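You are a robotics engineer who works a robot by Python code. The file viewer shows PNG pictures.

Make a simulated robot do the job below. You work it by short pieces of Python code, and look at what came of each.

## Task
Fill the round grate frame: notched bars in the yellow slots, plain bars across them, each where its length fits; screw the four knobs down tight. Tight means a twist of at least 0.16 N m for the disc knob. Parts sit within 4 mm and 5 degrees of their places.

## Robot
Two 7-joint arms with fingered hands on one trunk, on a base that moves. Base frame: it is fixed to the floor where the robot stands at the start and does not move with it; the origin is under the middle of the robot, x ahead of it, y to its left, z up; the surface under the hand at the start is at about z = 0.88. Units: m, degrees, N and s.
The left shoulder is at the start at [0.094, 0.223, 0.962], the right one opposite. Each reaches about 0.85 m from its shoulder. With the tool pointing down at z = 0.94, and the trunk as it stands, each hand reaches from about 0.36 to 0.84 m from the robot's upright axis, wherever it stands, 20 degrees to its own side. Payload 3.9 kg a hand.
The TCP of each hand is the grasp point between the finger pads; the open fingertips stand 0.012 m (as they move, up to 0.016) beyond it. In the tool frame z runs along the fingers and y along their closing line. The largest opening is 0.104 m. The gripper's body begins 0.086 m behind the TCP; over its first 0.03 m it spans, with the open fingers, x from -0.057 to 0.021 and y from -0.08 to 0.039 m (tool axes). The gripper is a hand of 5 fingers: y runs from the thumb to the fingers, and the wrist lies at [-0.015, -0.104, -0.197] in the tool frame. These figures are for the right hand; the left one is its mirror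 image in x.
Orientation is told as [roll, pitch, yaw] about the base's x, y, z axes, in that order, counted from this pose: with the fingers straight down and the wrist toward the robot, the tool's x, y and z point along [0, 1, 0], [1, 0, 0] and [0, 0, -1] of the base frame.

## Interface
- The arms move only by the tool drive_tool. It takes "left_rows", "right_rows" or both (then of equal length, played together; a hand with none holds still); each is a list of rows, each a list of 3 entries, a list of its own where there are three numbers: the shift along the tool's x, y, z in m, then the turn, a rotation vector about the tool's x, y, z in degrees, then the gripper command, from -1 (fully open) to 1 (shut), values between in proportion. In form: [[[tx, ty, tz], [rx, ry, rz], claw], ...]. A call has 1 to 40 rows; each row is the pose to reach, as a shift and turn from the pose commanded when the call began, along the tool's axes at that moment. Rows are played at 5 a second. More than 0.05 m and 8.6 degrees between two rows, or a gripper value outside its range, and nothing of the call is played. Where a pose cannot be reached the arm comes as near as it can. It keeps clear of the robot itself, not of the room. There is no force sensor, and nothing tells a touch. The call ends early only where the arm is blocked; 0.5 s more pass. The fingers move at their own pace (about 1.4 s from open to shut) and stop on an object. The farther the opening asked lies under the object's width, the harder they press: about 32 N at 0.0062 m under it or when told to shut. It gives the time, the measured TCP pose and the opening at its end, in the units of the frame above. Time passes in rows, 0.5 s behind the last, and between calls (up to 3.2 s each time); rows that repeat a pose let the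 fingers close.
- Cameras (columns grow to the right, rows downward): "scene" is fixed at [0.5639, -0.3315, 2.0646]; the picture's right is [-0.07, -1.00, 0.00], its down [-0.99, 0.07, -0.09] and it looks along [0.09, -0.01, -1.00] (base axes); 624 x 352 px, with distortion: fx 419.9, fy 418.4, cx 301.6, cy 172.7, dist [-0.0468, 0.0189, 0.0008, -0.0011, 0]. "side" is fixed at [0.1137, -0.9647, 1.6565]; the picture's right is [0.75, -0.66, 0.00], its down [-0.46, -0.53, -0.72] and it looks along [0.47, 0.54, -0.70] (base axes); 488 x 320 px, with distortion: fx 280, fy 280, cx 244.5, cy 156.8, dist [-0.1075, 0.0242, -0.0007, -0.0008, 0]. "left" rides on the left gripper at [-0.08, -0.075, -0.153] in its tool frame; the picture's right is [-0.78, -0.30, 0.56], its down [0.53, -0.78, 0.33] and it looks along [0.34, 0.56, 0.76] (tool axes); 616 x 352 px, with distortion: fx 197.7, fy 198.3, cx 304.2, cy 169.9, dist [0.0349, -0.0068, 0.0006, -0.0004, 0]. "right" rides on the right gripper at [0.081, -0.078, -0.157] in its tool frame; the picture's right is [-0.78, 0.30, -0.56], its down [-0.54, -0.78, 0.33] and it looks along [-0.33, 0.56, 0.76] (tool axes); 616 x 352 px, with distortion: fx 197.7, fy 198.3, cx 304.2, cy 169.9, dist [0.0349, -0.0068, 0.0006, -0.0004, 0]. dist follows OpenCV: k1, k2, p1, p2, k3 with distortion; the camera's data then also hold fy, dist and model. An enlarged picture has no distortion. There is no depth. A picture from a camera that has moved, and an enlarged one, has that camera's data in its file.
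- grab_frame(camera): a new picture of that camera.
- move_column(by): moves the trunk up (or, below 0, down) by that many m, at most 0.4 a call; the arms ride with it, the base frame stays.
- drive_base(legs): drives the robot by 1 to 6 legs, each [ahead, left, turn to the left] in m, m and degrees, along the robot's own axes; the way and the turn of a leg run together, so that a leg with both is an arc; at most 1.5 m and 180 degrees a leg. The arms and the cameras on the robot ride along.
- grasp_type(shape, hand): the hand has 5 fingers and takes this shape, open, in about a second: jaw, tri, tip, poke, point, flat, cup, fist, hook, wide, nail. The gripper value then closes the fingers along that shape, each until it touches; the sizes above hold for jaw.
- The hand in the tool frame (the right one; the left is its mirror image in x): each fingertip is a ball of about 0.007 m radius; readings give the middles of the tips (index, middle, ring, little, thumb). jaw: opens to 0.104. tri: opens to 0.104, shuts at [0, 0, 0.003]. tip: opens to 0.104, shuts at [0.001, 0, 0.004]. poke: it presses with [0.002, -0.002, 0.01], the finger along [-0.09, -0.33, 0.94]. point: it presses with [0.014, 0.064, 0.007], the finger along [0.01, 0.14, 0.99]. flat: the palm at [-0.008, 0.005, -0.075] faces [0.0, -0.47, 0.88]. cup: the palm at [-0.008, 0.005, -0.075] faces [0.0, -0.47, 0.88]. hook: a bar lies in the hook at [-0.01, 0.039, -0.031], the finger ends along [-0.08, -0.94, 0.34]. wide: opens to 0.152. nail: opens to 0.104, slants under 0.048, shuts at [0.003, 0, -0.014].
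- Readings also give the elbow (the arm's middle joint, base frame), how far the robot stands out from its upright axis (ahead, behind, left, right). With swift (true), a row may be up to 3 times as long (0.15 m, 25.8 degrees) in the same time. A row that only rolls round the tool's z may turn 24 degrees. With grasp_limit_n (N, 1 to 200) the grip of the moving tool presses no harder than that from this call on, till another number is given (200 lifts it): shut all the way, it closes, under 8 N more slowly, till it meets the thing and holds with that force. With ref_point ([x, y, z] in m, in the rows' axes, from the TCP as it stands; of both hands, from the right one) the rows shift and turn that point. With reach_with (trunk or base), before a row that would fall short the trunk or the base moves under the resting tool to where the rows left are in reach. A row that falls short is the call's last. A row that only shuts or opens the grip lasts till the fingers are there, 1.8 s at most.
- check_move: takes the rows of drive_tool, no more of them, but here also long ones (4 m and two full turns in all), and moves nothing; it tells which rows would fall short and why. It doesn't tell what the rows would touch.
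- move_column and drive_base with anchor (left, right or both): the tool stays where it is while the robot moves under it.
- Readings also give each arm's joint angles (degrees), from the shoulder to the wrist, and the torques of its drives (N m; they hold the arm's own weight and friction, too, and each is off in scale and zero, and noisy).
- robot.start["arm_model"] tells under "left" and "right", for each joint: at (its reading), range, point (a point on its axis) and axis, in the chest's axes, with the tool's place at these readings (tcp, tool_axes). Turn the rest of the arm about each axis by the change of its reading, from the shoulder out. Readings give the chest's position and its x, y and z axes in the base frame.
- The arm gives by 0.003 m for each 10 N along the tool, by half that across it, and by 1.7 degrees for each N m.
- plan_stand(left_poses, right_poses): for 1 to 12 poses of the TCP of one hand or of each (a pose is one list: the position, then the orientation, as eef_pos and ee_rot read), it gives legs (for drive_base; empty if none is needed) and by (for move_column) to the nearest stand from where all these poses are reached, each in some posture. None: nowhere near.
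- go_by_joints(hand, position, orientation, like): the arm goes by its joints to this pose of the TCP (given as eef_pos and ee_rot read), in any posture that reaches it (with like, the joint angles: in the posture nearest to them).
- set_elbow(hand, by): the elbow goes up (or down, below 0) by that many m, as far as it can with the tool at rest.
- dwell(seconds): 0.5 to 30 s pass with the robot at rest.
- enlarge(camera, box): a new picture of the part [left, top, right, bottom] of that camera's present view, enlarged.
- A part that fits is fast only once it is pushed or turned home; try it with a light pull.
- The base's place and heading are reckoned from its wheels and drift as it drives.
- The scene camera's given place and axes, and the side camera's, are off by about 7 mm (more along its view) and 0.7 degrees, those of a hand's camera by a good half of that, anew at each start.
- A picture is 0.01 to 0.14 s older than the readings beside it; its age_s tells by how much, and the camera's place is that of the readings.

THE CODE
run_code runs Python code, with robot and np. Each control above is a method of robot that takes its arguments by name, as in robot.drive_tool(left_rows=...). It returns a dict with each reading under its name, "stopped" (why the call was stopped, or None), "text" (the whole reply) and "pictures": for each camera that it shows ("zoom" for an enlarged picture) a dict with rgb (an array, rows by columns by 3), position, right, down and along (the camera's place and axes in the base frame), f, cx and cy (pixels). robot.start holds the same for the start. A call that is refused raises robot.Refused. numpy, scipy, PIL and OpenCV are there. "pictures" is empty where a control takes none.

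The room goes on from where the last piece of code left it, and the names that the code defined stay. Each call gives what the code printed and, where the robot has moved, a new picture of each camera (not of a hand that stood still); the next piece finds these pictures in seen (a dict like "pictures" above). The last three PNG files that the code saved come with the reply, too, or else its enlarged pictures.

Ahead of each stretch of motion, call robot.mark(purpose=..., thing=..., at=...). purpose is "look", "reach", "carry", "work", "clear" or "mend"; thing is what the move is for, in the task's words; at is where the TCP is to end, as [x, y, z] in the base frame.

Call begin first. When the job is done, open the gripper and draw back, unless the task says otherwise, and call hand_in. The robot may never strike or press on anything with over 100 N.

Request:
begin()

```text
The code runs in /workdir/runs/start0.
clock: 0.0
left_eef_pos: [0.505, -0.0292, 1.2051]
left_ee_rot: [0.0, 0.1, 0.0]
left_opening: 0.1038
left_shape: jaw
left_fingertips: [[-0.0063, 0.0581, 0.0027], [0.0111, 0.0579, 0.004], [0.0278, 0.0606, 0.0004], [0.0435, 0.057, -0.0195], [-0.0007, -0.0594, 0.0014]]
left_joint angles: [150.6, -2.2, -62.2, 51.2, 77.2, -115.3, 52.2]
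left_joint torques: [13.91, 3.67, 3.1, -1.95, -0.56, 0.52, -0.1]
left_elbow: [0.3224, 0.1923, 1.1915]
right_eef_pos: [0.3462, -0.4371, 1.1841]
right_ee_rot: [0.0, 0.0, 0.0]
right_opening: 0.1036
right_shape: jaw
right_fingertips: [[0.0067, 0.0577, 0.0033], [-0.0121, 0.059, 0.0037], [-0.0277, 0.0588, 0.0002], [-0.0426, 0.0577, -0.018], [-0.0006, -0.0589, 0.002]]
right_joint angles: [33.7, 123.0, 34.9, 82.2, 119.8, -103.3, 11.5]
right_joint torques: [1.1, 11.56, 3.76, -1.59, -0.06, 0.87, 0.1]
right_elbow: [0.0568, -0.4911, 1.1474]
trunk travel left (down, up): [-0.1, 0.291]
robot x, y, heading: [-0.0022, -0.0006, 0.1]
stands out: [0.579, 0.446, 0.282, 0.567]
chest position: [0.0576, -0.0019, 0.973]
chest axes: [[0.9549, 0.0006, -0.2969], [0.0, 1.0, 0.0022], [0.2969, -0.0021, 0.9549]]
at 0 s; pictures: scene, right, left, side
```

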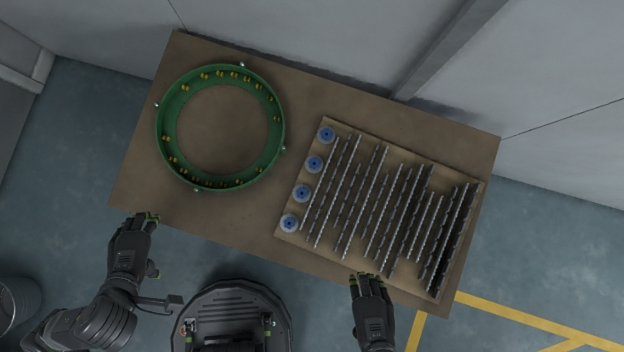

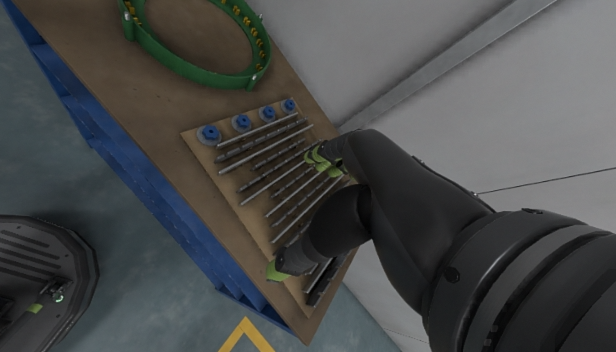

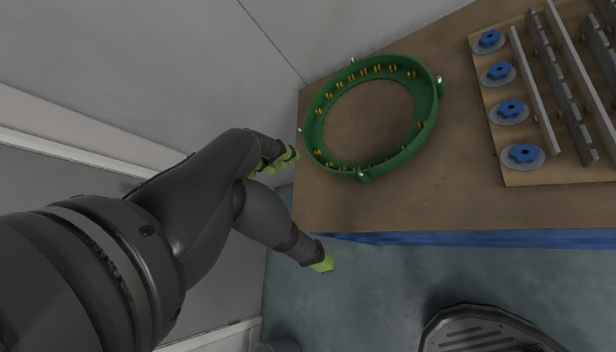

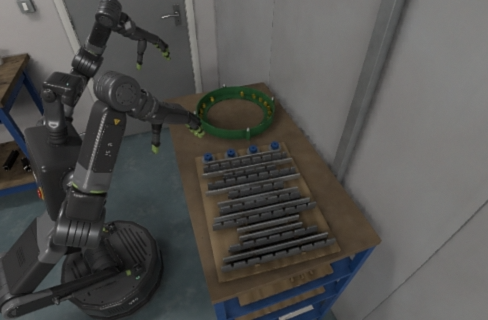

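```python
import cv2, json
from PIL import Image
def save(p,name):
    Image.fromarray(p['rgb']).save(name)
print({k:v for k,v in robot.start.items() if k not in('pictures','text')})
for k,p in robot.start['pictures'].items():
    print(k,{a:b for a,b in p.items() if a!='rgb'})
Z={}
Z['ring']=robot.enlarge(camera='scene',box=[140,50,300,205])['pictures']['zoom']
Z['tray']=robot.enlarge(camera='scene',box=[265,105,495,315])['pictures']['zoom']
Z['side']=robot.enlarge(camera='side',box=[180,130,350,300])['pictures']['zoom']
for k,p in Z.items():
    print(k,p['rgb'].shape,{a:b for a,b in p.items() if a!='rgb'}); save(p,k+'.png')
```

```text
{'stopped': None, 'clock': 0.0, 'left_eef_pos': [0.505, -0.0292, 1.2051], 'left_ee_rot': [0.0, 0.1, 0.0], 'left_opening': 0.1038, 'left_shape': 'jaw', 'left_fingertips': [[-0.0063, 0.0581, 0.0027], [0.0111, 0.0579, 0.004], [0.0278, 0.0606, 0.0004], [0.0435, 0.057, -0.0195], [-0.0007, -0.0594, 0.0014]], 'left_joint angles': [150.6, -2.2, -62.2, 51.2, 77.2, -115.3, 52.2], 'left_joint torques': [13.91, 3.67, 3.1, -1.95, -0.56, 0.52, -0.1], 'left_elbow': [0.3224, 0.1923, 1.1915], 'right_eef_pos': [0.3462, -0.4371, 1.1841], 'right_ee_rot': [0.0, 0.0, 0.0], 'right_opening': 0.1036, 'right_shape': 'jaw', 'right_fingertips': [[0.0067, 0.0577, 0.0033], [-0.0121, 0.059, 0.0037], [-0.0277, 0.0588, 0.0002], [-0.0426, 0.0577, -0.018], [-0.0006, -0.0589, 0.002]], 'right_joint angles': [33.7, 123.0, 34.9, 82.2, 119.8, -103.3, 11.5], 'right_joint torques': [1.1, 11.56, 3.76, -1.59, -0.06, 0.87, 0.1], 'right_elbow': [0.0568, -0.4911, 1.1474], 'trunk travel left (down, up)': [-0.1, 0.291], 'robot x, y, heading': [-0.0022, -0.0006, 0.1], 'stands out': [0.579, 0.446, 0.282, 0.567], 'chest position': [0.0576, -0.0019, 0.973], 'chest axes': [[0.9549, 0.0006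, -0.2969], [0.0, 1.0, 0.0022], [0.2969, -0.0021, 0.9549]], 'arm_model': {'left': {'at': [150.55, -2.22, -62.24, 51.2, 77.16, -115.26, 52.18], 'range': [[-66.0, 170.0], [-23.0, 147.0], [-147.0, 147.0], [2.0, 144.0], [-164.0, 164.0], [-115.0, 115.0], [-172.0, 172.0]], 'point': [[0.0385, 0.1556, 0.0], [0.0385, 0.2251, -0.0002], [0.0867, 0.2215, 0.0854], [0.1906, 0.1953, 0.2892], [0.2013, 0.1369, 0.3681], [0.1966, -0.0095, 0.5125], [0.2412, -0.0097, 0.4804]], 'axis': [[-0.0006, -1.0, 0.0021], [-0.8715, 0.0016, 0.4903], [-0.4899, 0.0373, -0.871], [0.7621, -0.4668, -0.4487], [0.0229, 0.7119, -0.7019], [-0.4616, -0.6152, -0.6391], [-0.8118, 0.0024, 0.584]], 'slides': [False, False, False, False, False, False, False], 'tcp': [0.3549, -0.0252, 0.3552], 'tool_axes': [[0.0005, 1.0, -0.0035], [0.9549, 0.0006, 0.2969], [0.2969, -0.0035, -0.9549]]}, 'right': {'at': [33.71, 123.04, 34.91, 82.19, 119.77, -103.32, 11.51], 'range': [[-66.0, 170.0], [-23.0, 147.0], [-147.0, 147.0], [2.0, 144.0], [-164.0, 164.0], [-115.0, 115.0], [-172.0, 172.0]], 'point': [[0.0383, -0.1515, 0.0006], [0.0382, -0.221, 0.0007], [0.0084, -0.3032, 0.0454], [-0.053, -0.489, 0.1668], [-0.0244, -0.4873, 0.2614], [0.0516, -0.4469, 0.4481], [0.0963, -0.447, 0.416]], 'axis': [[-0.0006, -1.0, 0.0021], [-0.831, -0.0006, -0.5563], [-0.3038, -0.8372, 0.4548], [-0.8577, 0.4481, 0.2519], [0.3696, 0.1969, 0.9081], [0.1157, -0.9794, 0.1652], [0.812, -0.0025, -0.5837]], 'slides': [False, False, False, False, False, False, False], 'tcp': [0.21, -0.4325, 0.2908], 'tool_axes': [[0.0008, 1.0, -0.0033], [0.9548, 0.0002, 0.2972], [0.2972, -0.0034, -0.9548]]}}}
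scene {'position': array([ 0.5639, -0.3315,  2.0646]), 'right': array([-0.0695, -0.9976,  0.    ]), 'down': array([-0.9938,  0.0693, -0.0865]), 'along': array([ 0.0863, -0.006 , -0.9963]), 'f': 419.9, 'cx': 301.6, 'cy': 172.7, 'fy': 418.4, 'dist': array([-0.0468,  0.0189,  0.0008, -0.0011,  0.    ]), 'model': 'radial', 'age_s': 0.06}
right {'position': array([ 0.2691, -0.3571,  1.3435]), 'right': array([ 0.2966, -0.7774,  0.5547]), 'down': array([-0.7773, -0.534 , -0.3328]), 'along': array([ 0.5549, -0.3324, -0.7626]), 'f': 197.7, 'cx': 304.2, 'cy': 169.9, 'fy': 198.3, 'dist': array([ 0.0349, -0.0068,  0.0006, -0.0004,  0.    ]), 'model': 'radial', 'age_s': 0.035}
left {'position': array([ 0.4293, -0.1103,  1.3576]), 'right': array([-0.2951, -0.7755, -0.558 ]), 'down': array([-0.7772,  0.5345, -0.3318]), 'along': array([ 0.5556,  0.3358, -0.7606]), 'f': 197.7, 'cx': 304.2, 'cy': 169.9, 'fy': 198.3, 'dist': array([ 0.0349, -0.0068,  0.0006, -0.0004,  0.    ]), 'model': 'radial', 'age_s': 0.055}
side {'position': array([ 0.1137, -0.9647,  1.6565]), 'right': array([ 0.752 , -0.6592,  0.    ]), 'down': array([-0.4608, -0.5256, -0.7151]), 'along': array([ 0.4714,  0.5377, -0.699 ]), 'f': 280.0, 'cx': 244.5, 'cy': 156.8, 'fy': 280.0, 'dist': array([-0.1075,  0.0242, -0.0007, -0.0008,  0.    ]), 'model': 'radial', 'age_s': 0.089}
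ring (350, 624, 3) {'position': array([ 0.5639, -0.3315,  2.0646]), 'right': array([-0.0695, -0.9976,  0.    ]), 'down': array([-0.9938,  0.0693, -0.0865]), 'along': array([ 0.0863, -0.006 , -0.9963]), 'f': 936.6, 'cx': 495.5, 'cy': 277.4, 'age_s': 0.06}
tray (350, 624, 3) {'position': array([ 0.5639, -0.3315,  2.0646]), 'right': array([-0.0695, -0.9976,  0.    ]), 'down': array([-0.9938,  0.0693, -0.0865]), 'along': array([ 0.0863, -0.006 , -0.9963]), 'f': 688.5, 'cx': 181.0, 'cy': 112.7, 'age_s': 0.06}
side (321, 488, 3) {'position': array([ 0.1137, -0.9647,  1.6565]), 'right': array([ 0.752 , -0.6592,  0.    ]), 'down': array([-0.4608, -0.5256, -0.7151]), 'along': array([ 0.4714,  0.5377, -0.699 ]), 'f': 507.3, 'cx': 204.2, 'cy': 49.3, 'age_s': 0.089}
at 0 s; pictures: ring.png, tray.png, side.png
```

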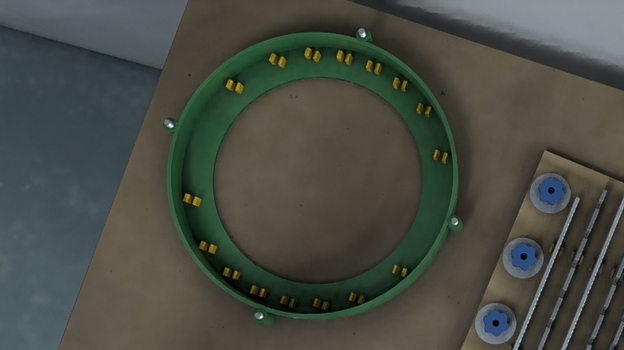

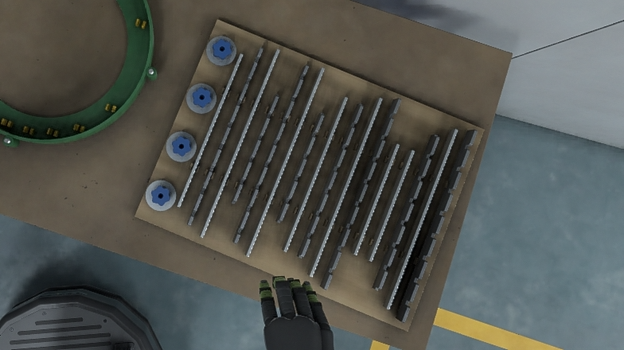

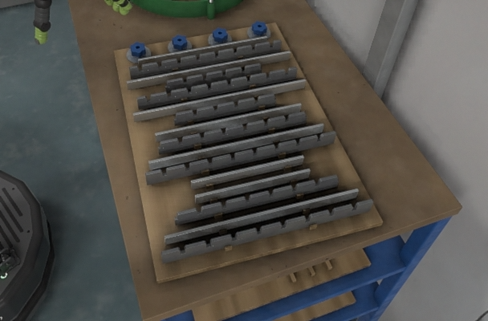

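```python
def mosaic(cam,box,S=6):
    # returns undistorted pinhole picture of box at scale S
    base=robot.start['pictures'][cam]
    H,W=base['rgb'].shape[:2]
    tw,th=W/S,H/S
    x0,y0,x1,y1=box
    f=base['f']*S
    cx=(base['cx']-x0)*S; cy=(base['cy']-y0)*S
    OW,OH=int((x1-x0)*S),int((y1-y0)*S)
    acc=np.zeros((OH,OW,3)); wt=np.zeros((OH,OW))
    nx=int(np.ceil((x1-x0-tw)/(tw*0.85)))+1; ny=int(np.ceil((y1-y0-th)/(th*0.85)))+1
    last=None
    for xa in np.linspace(x0,max(x0,x1-tw),max(nx,1)):
        for ya in np.linspace(y0,max(y0,y1-th),max(ny,1)):
            b=[int(round(xa)),int(round(ya)),int(round(xa+tw)),int(round(ya+th))]
            b[2]=min(b[2],W);b[3]=min(b[3],H)
            p=robot.enlarge(camera=cam,box=b)['pictures']['zoom']; last=p
            s=f/p['f']
            M=np.array([[s,0,cx-s*p['cx']],[0,s,cy-s*p['cy']]])
            h,w=p['rgb'].shape[:2]
            wy=np.minimum(np.arange(h)+1,h-np.arange(h))[:,None]; wx=np.minimum(np.arange(w)+1,w-np.arange(w))[None,:]
            ww=(np.minimum(wx,30)*np.minimum(wy,30)).astype(np.float32)
            im=cv2.warpAffine(p['rgb'],M,(OW,OH),flags=cv2.INTER_LINEAR,borderMode=cv2.BORDER_REPLICATE)
            w2=cv2.warpAffine(ww,M,(OW,OH))
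            acc+=im*w2[...,None]; wt+=w2
    rgb=(acc/np.maximum(wt,1e-6)[...,None]).astype(np.uint8)
    return dict(rgb=rgb,position=last['position'],right=last['right'],down=last['down'],along=last['along'],f=f,cx=cx,cy=cy)
M={}
M['ring']=mosaic('scene',[145,52,297,202])
M['tray']=mosaic('scene',[268,108,492,312])
M['sidetray']=mosaic('side',[185,135,345,295])
for k in M: save(M[k],'m_'+k+'.png'); print(k,M[k]['rgb'].shape)
```

```text
ring (900, 912, 3)
tray (1224, 1344, 3)
sidetray (960, 960, 3)
at 0 s; pictures: m_ring.png, m_tray.png, m_sidetray.png
```

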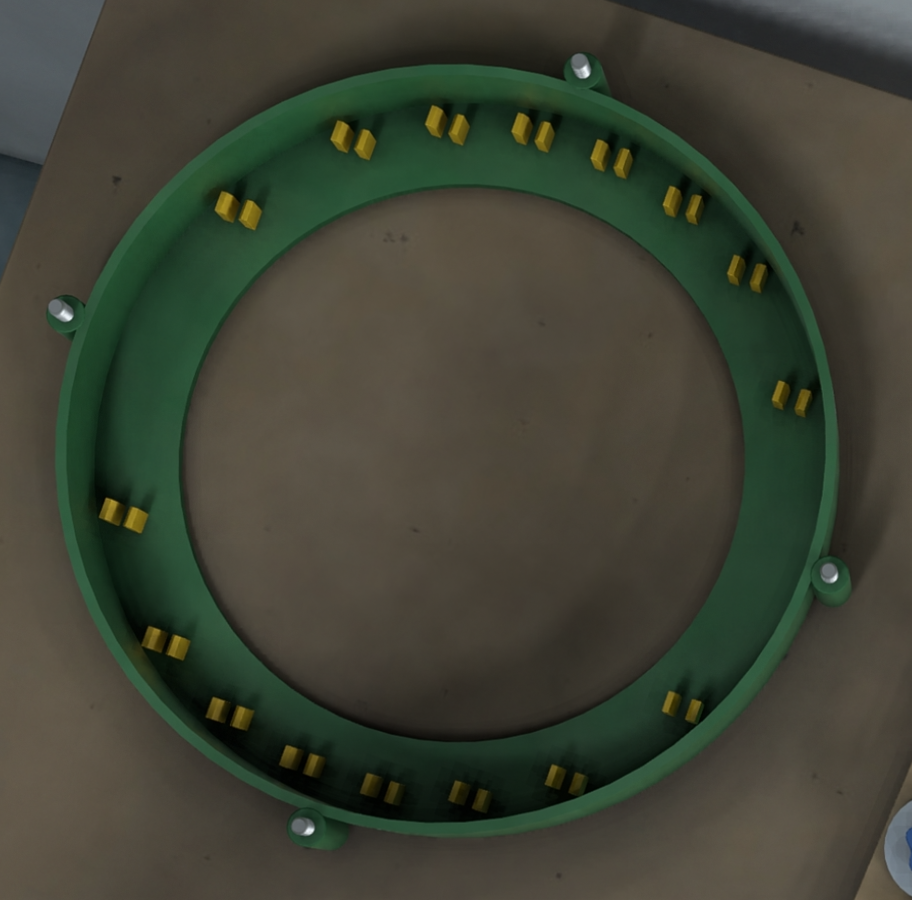

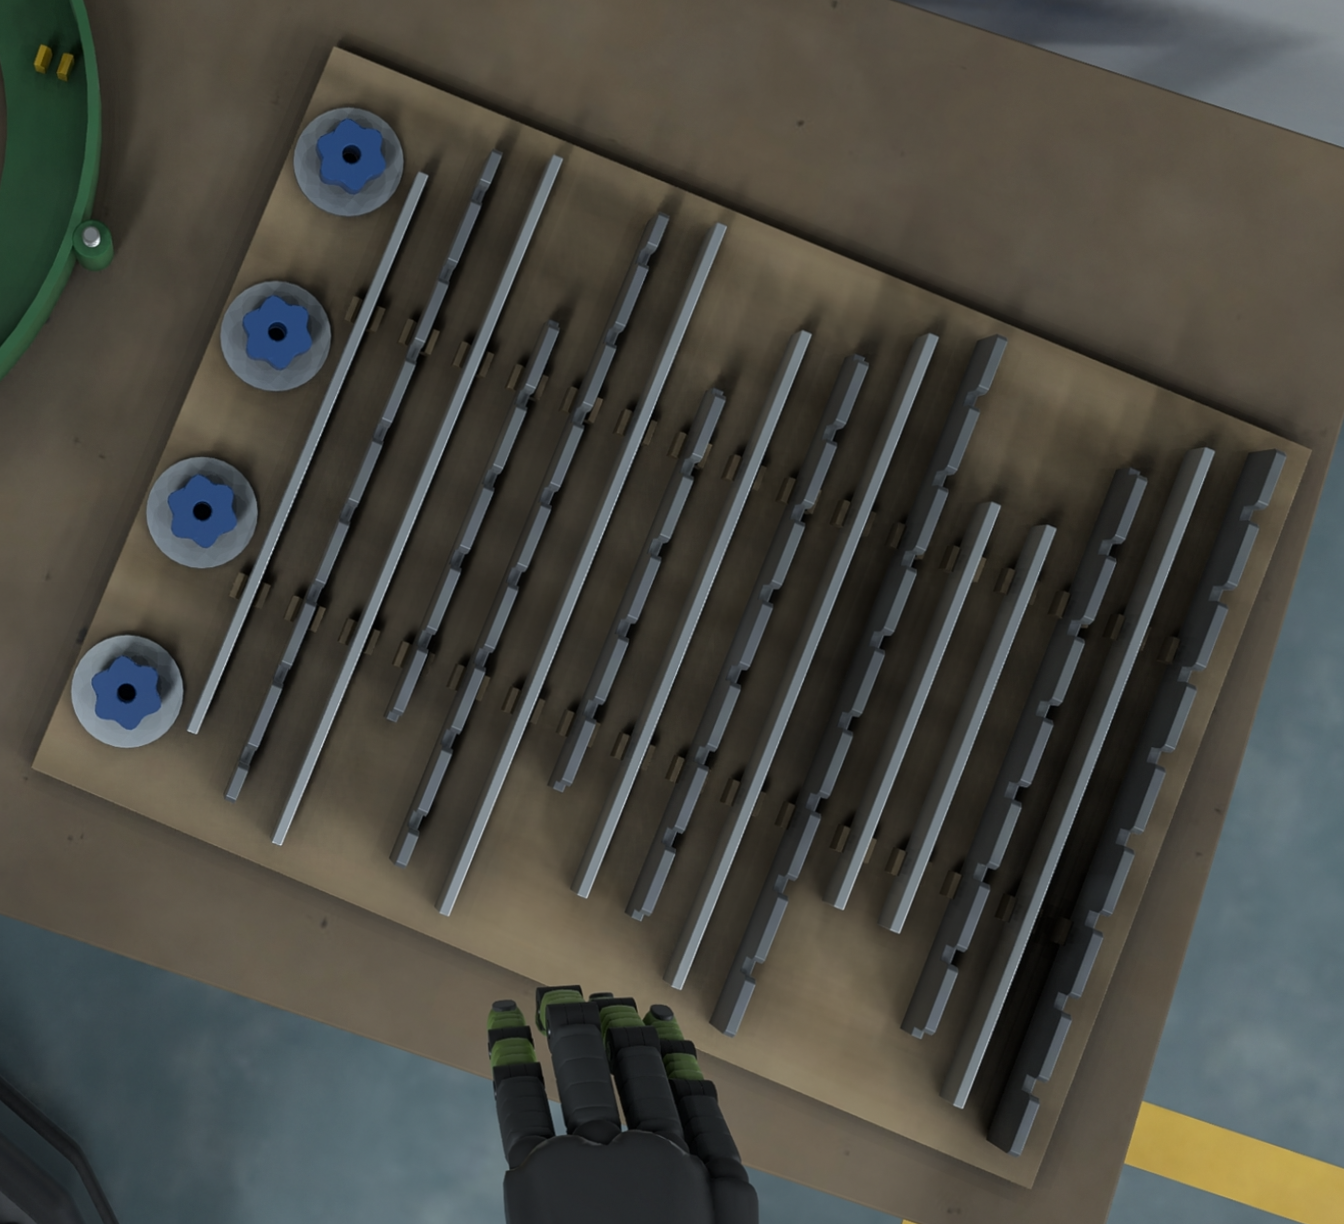

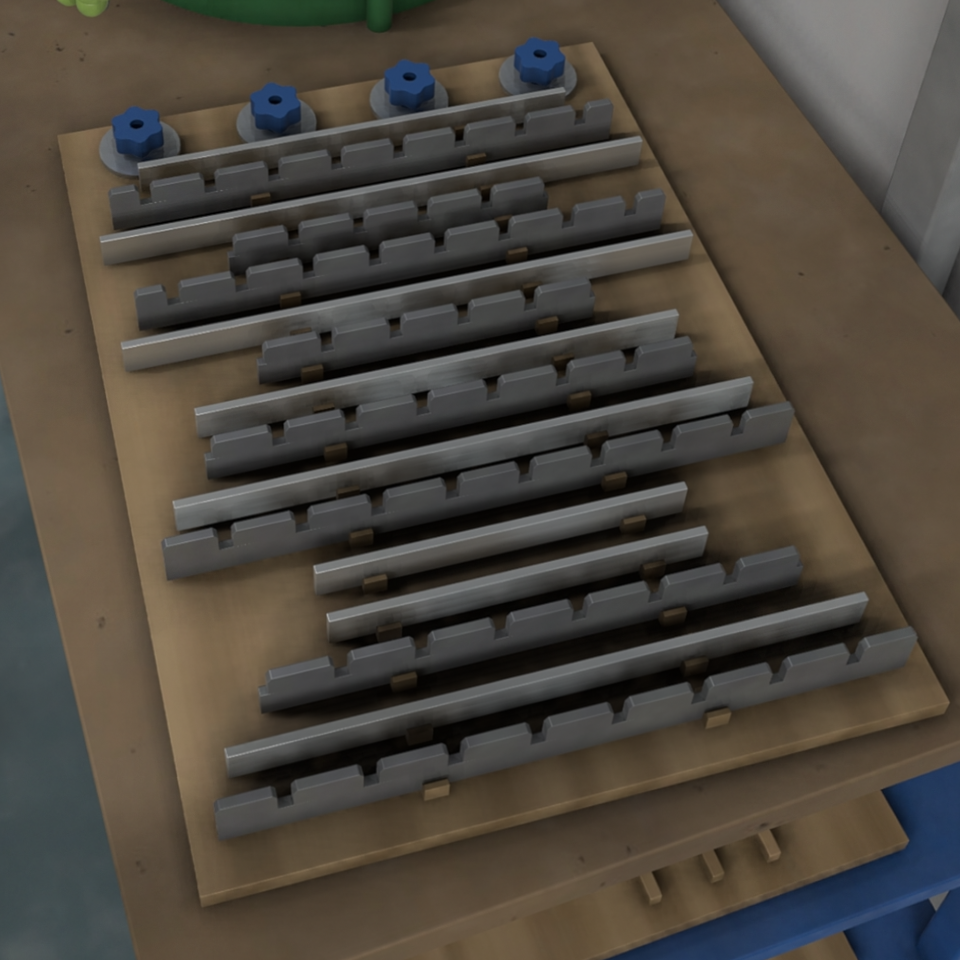

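```python
M['sidering']=mosaic('side',[190,78,284,146])
M['leftring']=mosaic('left',[290,45,455,195])
M['rightring']=mosaic('right',[110,0,290,105])
for k in ['sidering','leftring','rightring']: save(M[k],'m_'+k+'.png'); print(k,M[k]['rgb'].shape)
```

```text
sidering (408, 564, 3)
leftring (900, 990, 3)
rightring (630, 1080, 3)
at 0 s; pictures: m_sidering.png, m_leftring.png, m_rightring.png
```

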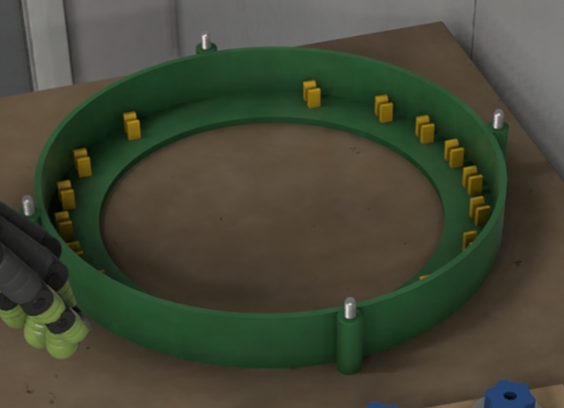

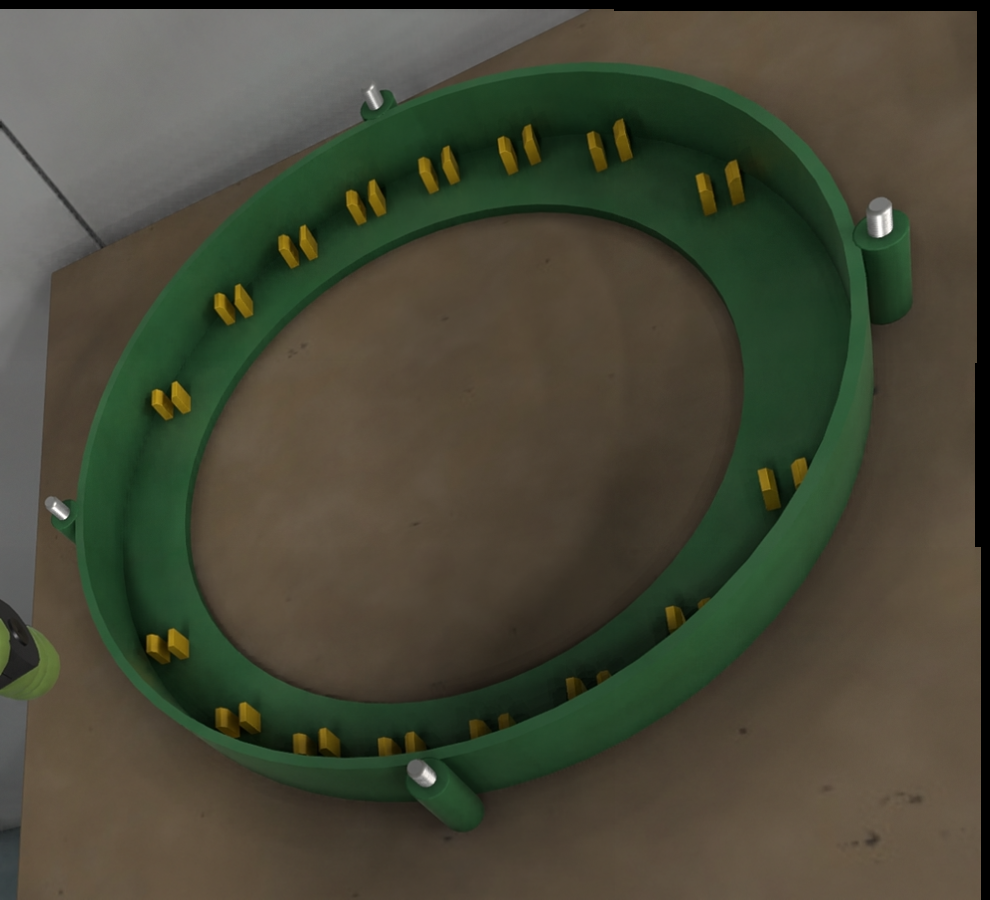

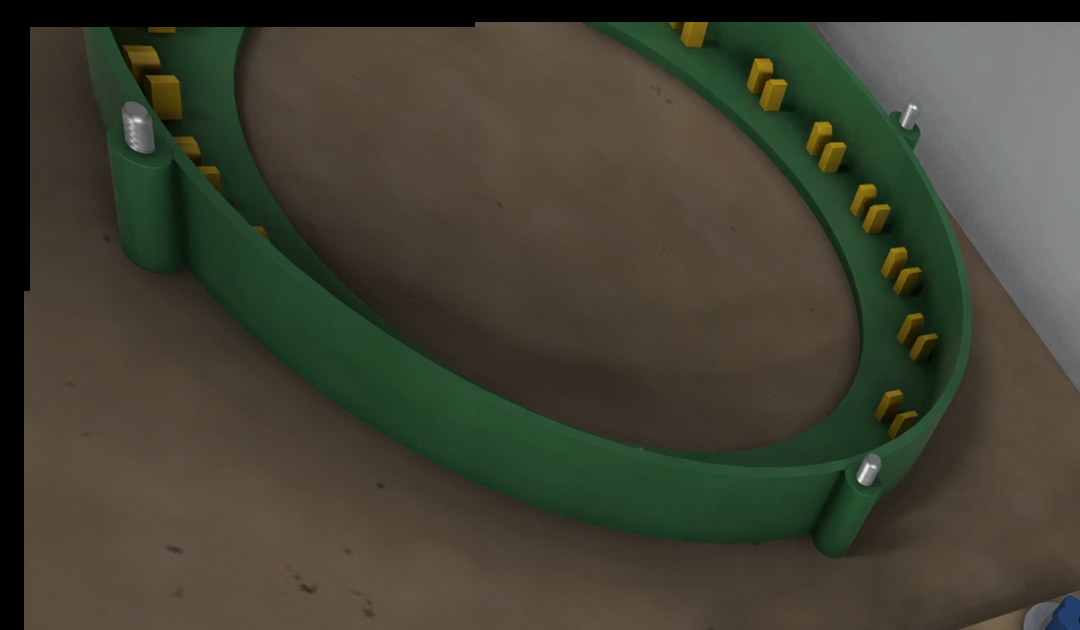

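```python
M['lefttray']=mosaic('left',[455,0,616,200])
M['righttray']=mosaic('right',[170,85,375,330])
for k in ['lefttray','righttray']: save(M[k],'m_'+k+'.png'); print(k,M[k]['rgb'].shape)
```

```text
lefttray (1200, 966, 3)
righttray (1470, 1230, 3)
at 0 s; pictures: m_lefttray.png, m_righttray.png
```

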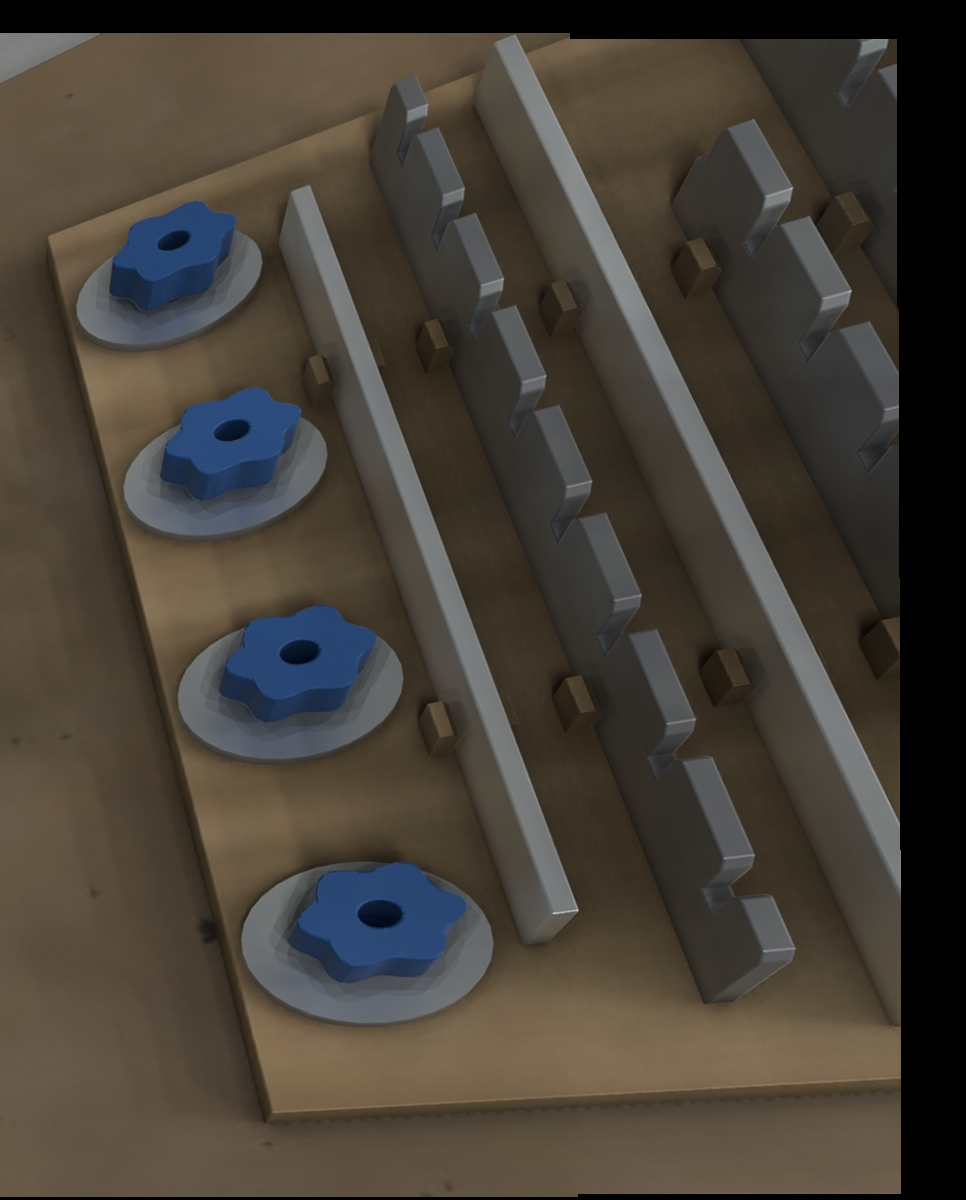

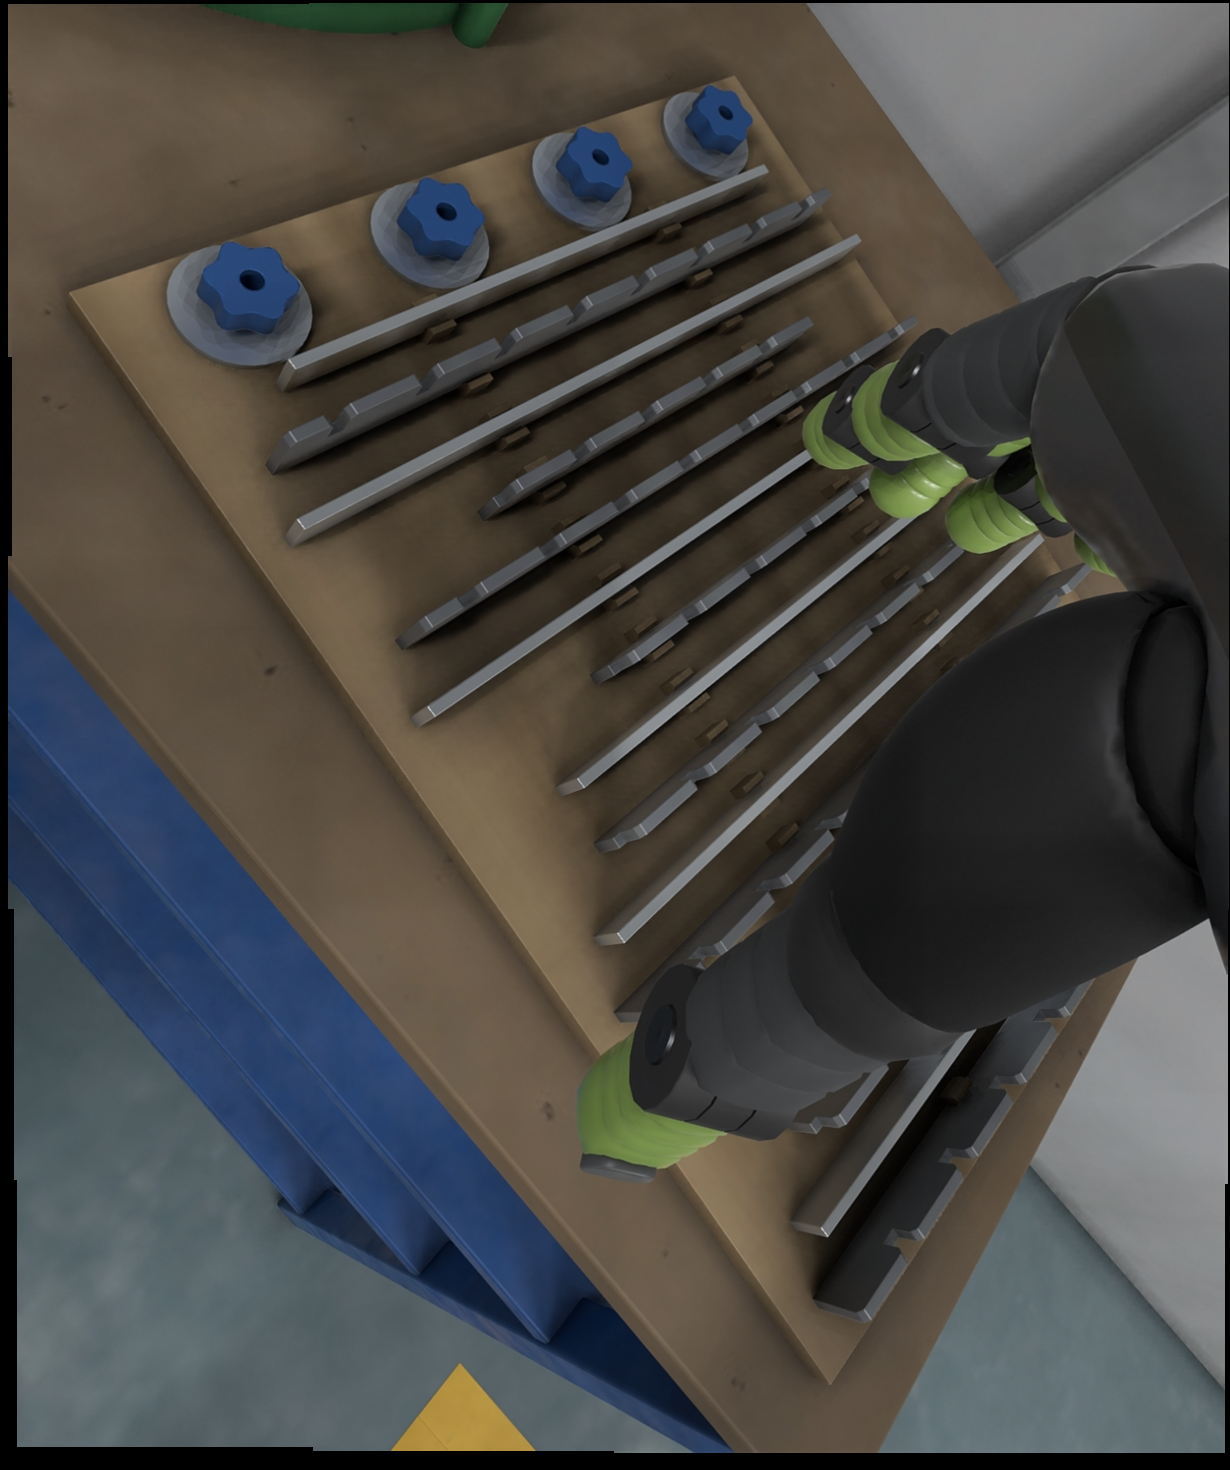

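```python
from scipy.optimize import least_squares
from scipy.spatial.transform import Rotation as Rot
np.set_printoptions(precision=4,suppress=True,linewidth=160)
def camR(p):
    R=np.array([p['right'],p['down'],p['along']],float).T
    U,_,Vt=np.linalg.svd(R); return U@Vt
camof={'ring':'scene','tray':'scene','sidetray':'side','sidering':'side','leftring':'left','lefttray':'left','rightring':'right','righttray':'right'}
obs={
'tray':{'K1':(126.5,692.5),'K2':(202,511),'K3':(277,332),'K4':(351.5,154.5),'Tnl':(33,767),'Tfl':(335,46),'Tfr':(1311,450),'Tnr':(1031,1187),'Sr':(91,236)},
'ring':{'Sf':(581,65),'Sl':(59,309),'Sn':(302,826),'Sr':(829,572)},
'sidetray':{'K1':(137,124.5),'K2':(275,100),'K3':(409.5,76.5),'K4':(540,53.5),'Tnl':(58,135),'Tfl':(593,42),'Tfr':(948,703),'Tnr':(201,897)},
'lefttray':{'K1':(380,913),'K2':(300,651),'K3':(232,430),'K4':(173.5,240),'Tnl':(272,1113),'Tfl':(49,236)},
'righttray':{'K1':(252,280),'K2':(446,211),'K3':(600.5,157),'K4':(726,112.5),'Tnl':(69,293),'Tfl':(736,76),'Tnr':(832,1381)},
'sidering':{'Sl':(206,35),'Sf':(498,112),'Sr':(350,301),'Sn':(27,199)},
'leftring':{'Sf':(372,89),'Sl':(52,503),'Sn':(417,767),'Sr':(880,205)},
'rightring':{'Sn':(134,110),'Sr':(871,460),'Sf':(912,107)},
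}
def proj(p,X,d=None):
    R=camR(p); c=np.array(p['position'],float)
    if d is not None:
        c=c+R@d[:3]; R=R@Rot.from_rotvec(d[3:]).as_matrix()
    Y=(np.asarray(X)-c)@R
    return np.stack([p['f']*Y[...,0]/Y[...,2]+p['cx'],p['f']*Y[...,1]/Y[...,2]+p['cy']],-1)
def ray(p,uv,d=None):
    R=camR(p); c=np.array(p['position'],float)
    if d is not None:
        c=c+R@d[:3]; R=R@Rot.from_rotvec(d[3:]).as_matrix()
    v=R@np.array([(uv[0]-p['cx'])/p['f'],(uv[1]-p['cy'])/p['f'],1.]); return c,v/np.linalg.norm(v)
def onz(p,uv,z,d=None):
    c,v=ray(p,uv,d); return c+v*(z-c[2])/v[2]
def tri(rays):
    A=np.zeros((3,3));b=np.zeros(3)
    for c,v in rays:
        P=np.eye(3)-np.outer(v,v);A+=P;b+=P@c
    return np.linalg.solve(A,b)
names=sorted({n for o in obs.values() for n in o})
X0={n:tri([ray(M[k],o[n]) for k,o in obs.items() if n in o]) for n in names}
cams=['scene','side','left','right']
def res(x):
    D={c:x[6*i:6*i+6] for i,c in enumerate(cams)}
    P={n:x[24+3*i:27+3*i] for i,n in enumerate(names)}
    r=[]
    for k,o in obs.items():
        for n,uv in o.items(): r+=list((proj(M[k],P[n],D[camof[k]])-uv)/1.0)
    for c in cams:
        s=1 if c in('scene','side') else 0.55
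        r+=list(D[c][:3]/(0.005*s))+list(D[c][3:]/np.radians(0.45*s))
    for g in (['K1','K2','K3','K4'],['Tnl','Tfl','Tfr','Tnr'],['Sf','Sl','Sn','Sr']):
        z=np.array([P[n][2] for n in g]); r+=list((z-z.mean())/0.0003)
    return np.array(r)
x0=np.concatenate([np.zeros(24)]+[X0[n] for n in names])
s=least_squares(res,x0,x_scale=0.001)
D={c:s.x[6*i:6*i+6] for i,c in enumerate(cams)}
P={n:s.x[24+3*i:27+3*i] for i,n in enumerate(names)}
for c in cams: print(c,D[c][:3]*1000,np.degrees(D[c][3:]))
for n in names: print(n,P[n],X0[n])
print(np.round(s.fun,1))
```

```text
scene [-0.0582 -2.208  -7.6289] [-0.0842  0.2707  0.474 ]
side [ 6.4121 -3.7782  5.212 ] [-0.1152  0.3038  0.2482]
left [ 0.8419  3.558  -7.4478] [ 0.1209 -0.084  -0.0926]
right [-3.055  -1.6367  6.4732] [-0.1437  0.2634  0.0588]
K1 [ 0.5272 -0.2988  0.9096] [ 0.5256 -0.2944  0.909 ]
K2 [ 0.6073 -0.3399  0.9097] [ 0.6054 -0.335   0.9105]
K3 [ 0.6875 -0.3812  0.9097] [ 0.6851 -0.3757  0.9111]
K4 [ 0.7679 -0.4224  0.9097] [ 0.7649 -0.4164  0.9116]
Sf [ 0.9805 -0.2018  0.9327] [ 0.9718 -0.1969  0.9384]
Sl [0.8845 0.045  0.9329] [0.874  0.0459 0.9398]
Sn [ 0.6383 -0.0523  0.9331] [ 0.6325 -0.0506  0.9393]
Sr [ 0.7355 -0.2988  0.9331] [ 0.7324 -0.2933  0.9356]
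Tfl [ 0.8252 -0.4209  0.8849] [ 0.8214 -0.4146  0.8878]
Tfr [ 0.596  -0.8651  0.8847] [ 0.5996 -0.8605  0.8692]
Tnl [ 0.4955 -0.2513  0.8847] [ 0.4937 -0.2471  0.8845]
Tnr [ 0.2678 -0.6966  0.8847] [ 0.2652 -0.6952  0.8822]
[ 0.3 -0.1  0.6 -0.   0.6 -0.3  0.3 -0.3 -1.1 -0.4  0.4 -0.4  0.2  0.2 -0.1 -0.1 -0.1 -0.2  0.2  1.3 -0.1  0.1 -1.1  0.4 -0.1 -0.2 -0.2 -0.3  0.1 -0.2  0.
 -0.1  0.3 -0.1 -0.3  1.   0.6  0.4 -0.  -0.3  0.  -0.3  0.2 -0.1 -0.1  0.3  0.2  0.2  0.3  0.2  0.6 -0.8  0.1 -0.1 -0.2 -0.3 -0.  -0.1 -0.6 -0.4 -0.7 -0.3
 -0.6 -0.2 -1.6  0.1  0.2  0.3 -0.2 -1.  -0.1  1.4 -0.2 -0.2  0.1 -0.3 -1.4 -1.4  0.5 -0.1 -0.5  0.2 -0.2  1.4  0.6  1.   1.7  0.4  0.6 -1.  -0.  -0.4 -1.5
 -0.2  0.6  1.1  1.3 -0.8  1.  -0.3  0.7  0.6  0.3  1.3 -2.7  0.5 -0.3 -0.4 -1.1 -0.6  2.4 -0.6  1.1  0.2 -0.3  0.1  0.   0.1 -0.1  0.4 -0.1 -0.2 -0.8 -0.2
  0.5  0.5]
at 0 s; pictures: none, as the robot has not moved
```

```python
def T(*a):
    rays=[ray(M[k],uv,D[camof[k]]) for k,uv in a]
    X=tri(rays)
    e=[np.linalg.norm(proj(M[k],X,D[camof[k]])-uv) for k,uv in a]
    return X,np.round(e,1)
# plain bar 1 near end top (centre of end edge)
print('b1 near top',T(('tray',(193,731)),('lefttray',(565,911.5)),('righttray',(292.5,365))))
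print('b1 far top',T(('tray',(422.5,174)),('lefttray',(301,187)),('righttray',(766,168))))
print('b2 near top',T(('tray',(232,797)),('lefttray',(778,949)),('righttray',(291,437))))
print('b3 near top',T(('tray',(278.5,842)),('righttray',(301,524))))
def rect(p,d,c,ang,z,half,res=0.0004):
    # image up = direction ang, right = ang-90
    u=np.array([np.cos(np.radians(ang)),np.sin(np.radians(ang)),0]); r=np.array([u[1],-u[0],0])
    nx,ny=int(2*half[0]/res),int(2*half[1]/res)
    a=(np.arange(nx)-nx/2)*res; b=-(np.arange(ny)-ny/2)*res
    X=np.array([c[0],c[1],z])+a[None,:,None]*r+b[:,None,None]*u
    uv=proj(p,X,d).astype(np.float32)
    return cv2.remap(p['rgb'],uv[...,0],uv[...,1],cv2.INTER_CUBIC)
def crop(k,box,s=4,g=1.0):
    im=M[k]['rgb'][box[1]:box[3],box[0]:box[2]]
    im=cv2.resize(im,None,fx=s,fy=s,interpolation=cv2.INTER_CUBIC)
    return (255*(im/255.)**g).astype(np.uint8)
Image.fromarray(crop('leftring',(560,100,930,340),3,0.7)).save('a.png')
Image.fromarray(crop('ring',(640,170,870,440),4,0.7)).save('b.png')
Image.fromarray(crop('lefttray',(480,600,900,1050),2,0.7)).save('c.png')
```

```text
b1 near top (array([ 0.5072, -0.3277,  0.9063]), array([0.1, 0.3, 0.3]))
b1 far top (array([ 0.7563, -0.4552,  0.9078]), array([1. , 0.7, 0.8]))
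b2 near top (array([ 0.4766, -0.3428,  0.9167]), array([0.6, 0.9, 1.3]))
b3 near top (array([ 0.4538, -0.3624,  0.9063]), array([0.9, 1.2]))
at 0 s; pictures: a.png, b.png, c.png
```

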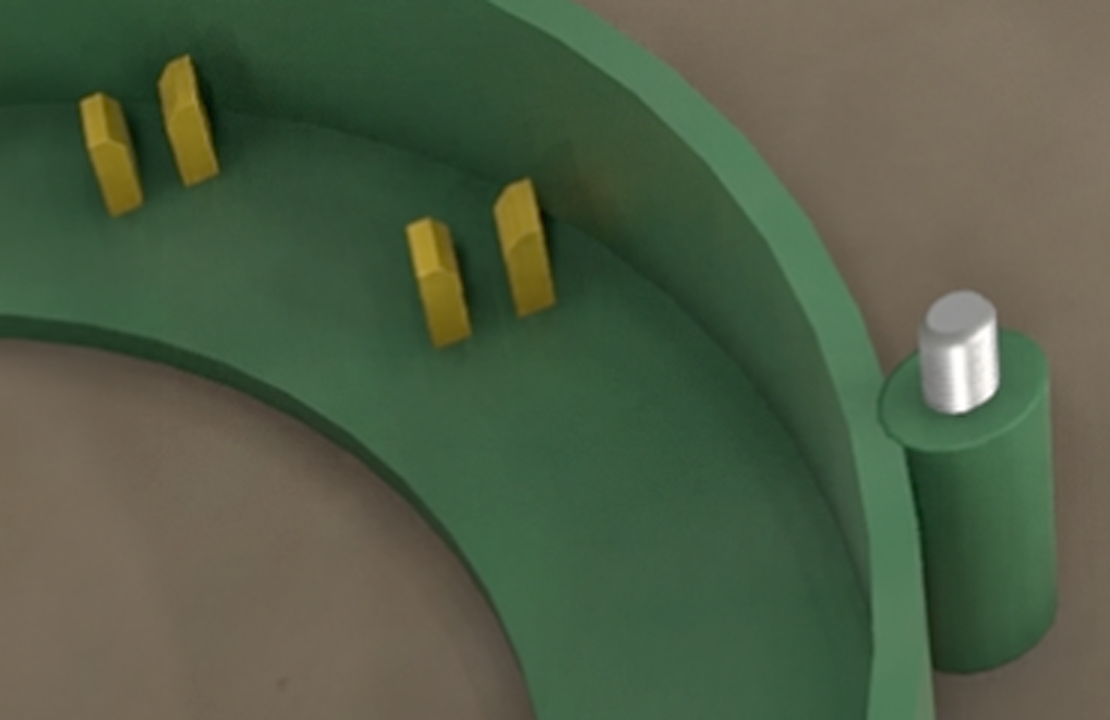

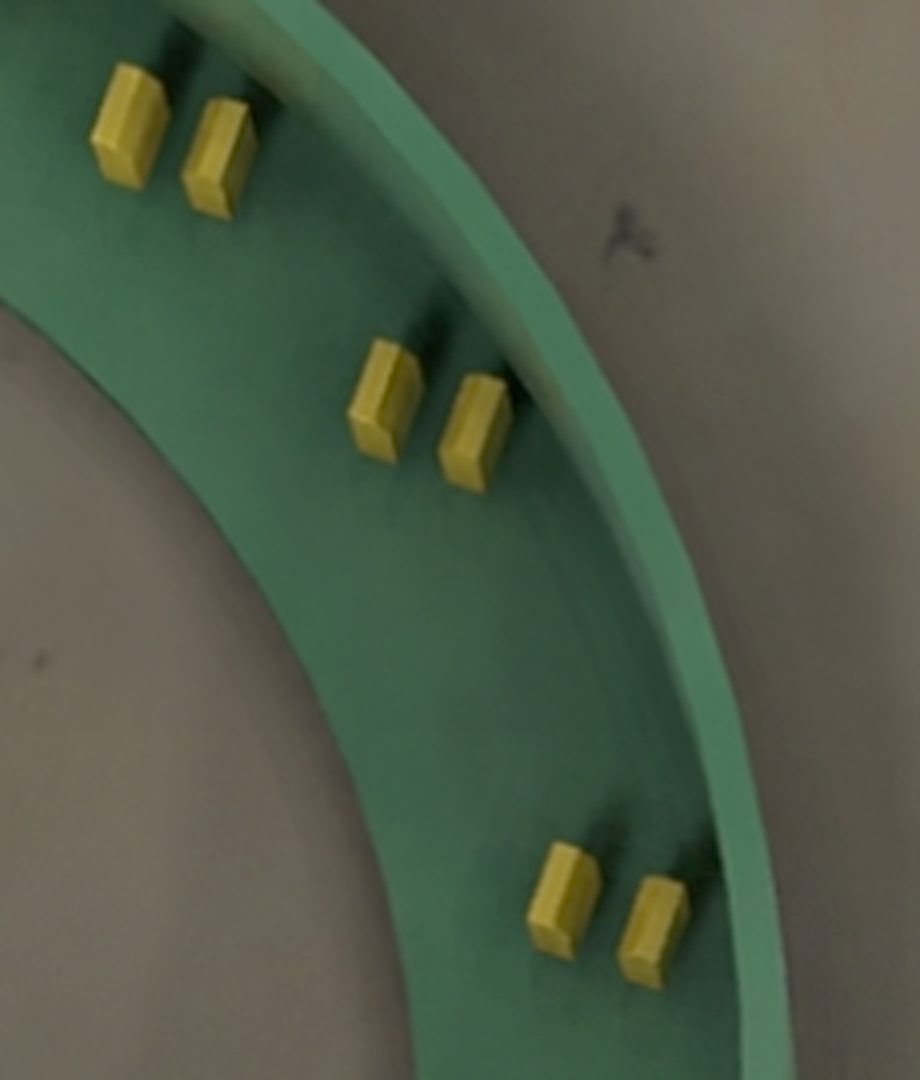

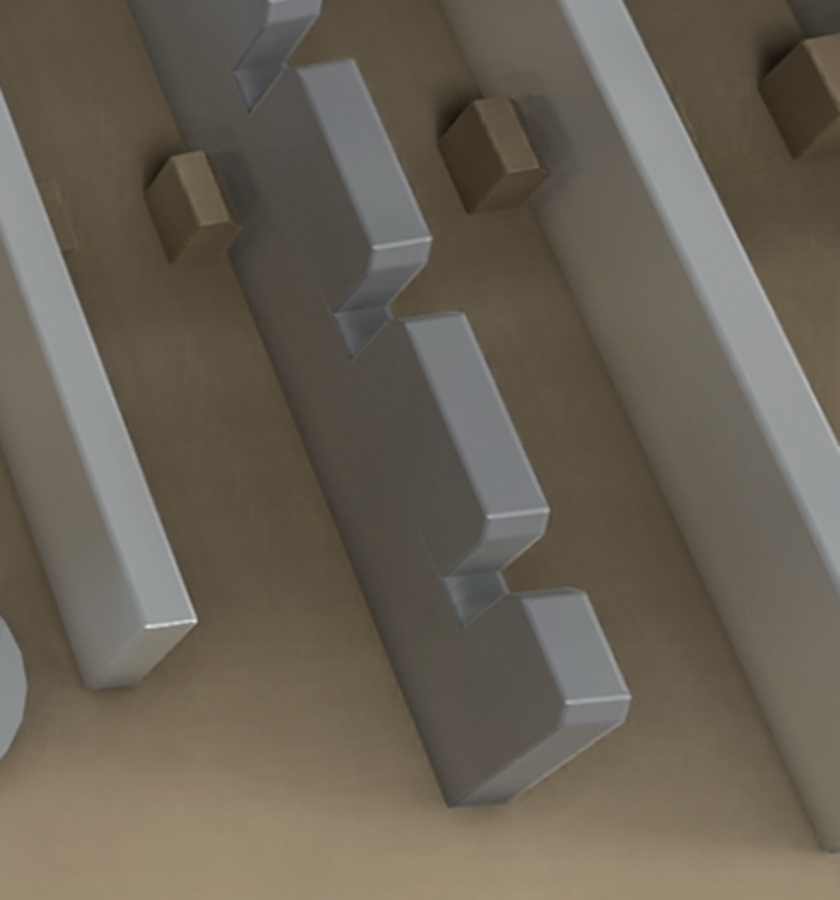

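```python
def onplane(p,uv,P0,n,d=None):
    c,v=ray(p,uv,d); return c+v*((np.asarray(P0)-c)@n)/(v@n)
# bar ends (top) in scene mosaic
bars_px={1:('p',(193,731),(422.5,174)),2:('n',(232,797),(497,152)),3:('p',(278.5,842),(557.5,157)),4:('n',(394,716),(555,322)),
5:('n',(402,864),(664,215)),6:('p',(446,913),(722.5,225)),7:('n',(563,786),(720,391)),8:('p',(584,896),(807,333)),
9:('n',(642,916),(863,359)),10:('p',(680,988),(933,336)),11:('n',(732,1034),(1003,338)),12:('p',(841,908),(996,505)),
13:('p',(897,932),(1052,527)),14:('n',(927,1034),(1142,474)),15:('p',(961,1106),(1210,450)),16:('n',(1017,1154),(1281,454))}
B={}
for i,(t,a,b) in bars_px.items():
    z=0.907 if t=='p' else 0.917
    A=onz(M['tray'],a,z,D['scene']);Bb=onz(M['tray'],b,z,D['scene'])
    B[i]=dict(t=t,c=(A+Bb)/2,L=np.linalg.norm(A-Bb),ang=np.degrees(np.arctan2(*(Bb-A)[1::-1])))
    print(i,t,B[i]['c'],round(B[i]['L'],4),round(B[i]['ang'],2))
ua=np.radians(-27.2);u=np.array([np.cos(ua),np.sin(ua),0]);v=np.array([-u[1],u[0],0])
print([round((B[i]['c']-B[1]['c'])@v,4) for i in B]);print([round((B[i]['c']-B[1]['c'])@u,4) for i in B])
# side profile of bar 2 from left cam, on its left face
def prof(p,d,c,u,half,zr,res=0.0003):
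    a=np.arange(-half,half,res); z=np.arange(zr[1],zr[0],-res)
    X=np.array([c[0],c[1],0])+a[None,:,None]*u+z[:,None,None]*np.array([0,0,1.])
    uv=proj(p,X,d).astype(np.float32)
    return cv2.remap(p['rgb'],uv[...,0],uv[...,1],cv2.INTER_CUBIC)
ims=[prof(M['sidetray'],D['side'],B[i]['c']-v*0.0025,u,0.18,(0.88,0.925)) for i in (16,14,11,9,7,5)]
Image.fromarray(np.vstack(ims)).save('a.png')
RC=(P['Sf']+P['Sn']+P['Sl']+P['Sr'])/4; print(RC)
Image.fromarray(rect(M['ring'],D['scene'],RC,-23.6,0.898,(0.2,0.2))).save('b.png')
Image.fromarray(rect(M['leftring'],D['left'],RC,-23.6,0.898,(0.2,0.2))).save('c.png')
# ring details
f=lambda x,y:(560+x/3-1/3,100+y/3-1/3); g=lambda x,y:(640+x/4-3/8,170+y/4-3/8)
print('lug top near',T(('leftring',f(432,277)),('ring',g(543,922))))
print('lug bottom near',T(('leftring',f(454,342)),('ring',g(553,955))))
Sr=P['Sr']; 
for nm,uv in [('post top ctr',f(962,390)),('post bottom',f(992,620))]:
    c,vv=ray(M['leftring'],uv,D['left']); t=((Sr-c)[:2]@vv[:2])/(vv[:2]@vv[:2]); print(nm,c+t*vv)
```

```text
1 p [ 0.6318 -0.3913  0.907 ] 0.2799 -27.02
2 n [ 0.6195 -0.4161  0.917 ] 0.321 -27.08
3 p [ 0.6067 -0.4407  0.907 ] 0.3431 -27.01
4 n [ 0.5943 -0.4642  0.917 ] 0.1957 -27.18
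5 n [ 0.5838 -0.4906  0.917 ] 0.3216 -27.05
6 p [ 0.5688 -0.5145  0.907 ] 0.3433 -27.07
7 n [ 0.5567 -0.5376  0.917 ] 0.195 -26.96
8 p [ 0.5433 -0.5634  0.907 ] 0.2799 -27.01
9 n [ 0.531  -0.5864  0.917 ] 0.2744 -27.15
10 p [ 0.5181 -0.6126  0.907 ] 0.3228 -26.83
11 n [ 0.5057 -0.637   0.917 ] 0.3415 -27.01
12 p [ 0.4928 -0.6614  0.907 ] 0.199 -26.88
13 p [ 0.4803 -0.686   0.907 ] 0.1997 -26.89
14 n [ 0.4685 -0.7094  0.917 ] 0.2737 -27.07
15 p [ 0.4554 -0.7351  0.907 ] 0.3227 -26.96
16 n [ 0.4426 -0.7593  0.917 ] 0.3408 -26.96
[np.float64(0.0), np.float64(-0.0277), np.float64(-0.0554), np.float64(-0.082), np.float64(-0.1103), np.float64(-0.1384), np.float64(-0.1645), np.float64(-0.1936), np.float64(-0.2196), np.float64(-0.2488), np.float64(-0.2762), np.float64(-0.3038), np.float64(-0.3314), np.float64(-0.3576), np.float64(-0.3865), np.float64(-0.4138)]
[np.float64(0.0), np.float64(0.0004), np.float64(0.0003), np.float64(-0.0001), np.float64(0.0027), np.float64(0.0003), np.float64(0.0), np.float64(-0.0), np.float64(-0.0004), np.float64(-0.0), np.float64(0.0001), np.float64(-0.0002), np.float64(-0.0), np.float64(0.0001), np.float64(0.0002), np.float64(-0.0001)]
[ 0.8097 -0.127   0.933 ]
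lug top near (array([ 0.8251, -0.2787,  0.8942]), array([0.6, 0.5]))
lug bottom near (array([ 0.824 , -0.279 ,  0.8806]), array([0.7, 0.6]))
post top ctr [ 0.7357 -0.2985  0.9205]
post bottom [ 0.735  -0.2997  0.8731]
at 0 s; pictures: a.png, b.png, c.png
```

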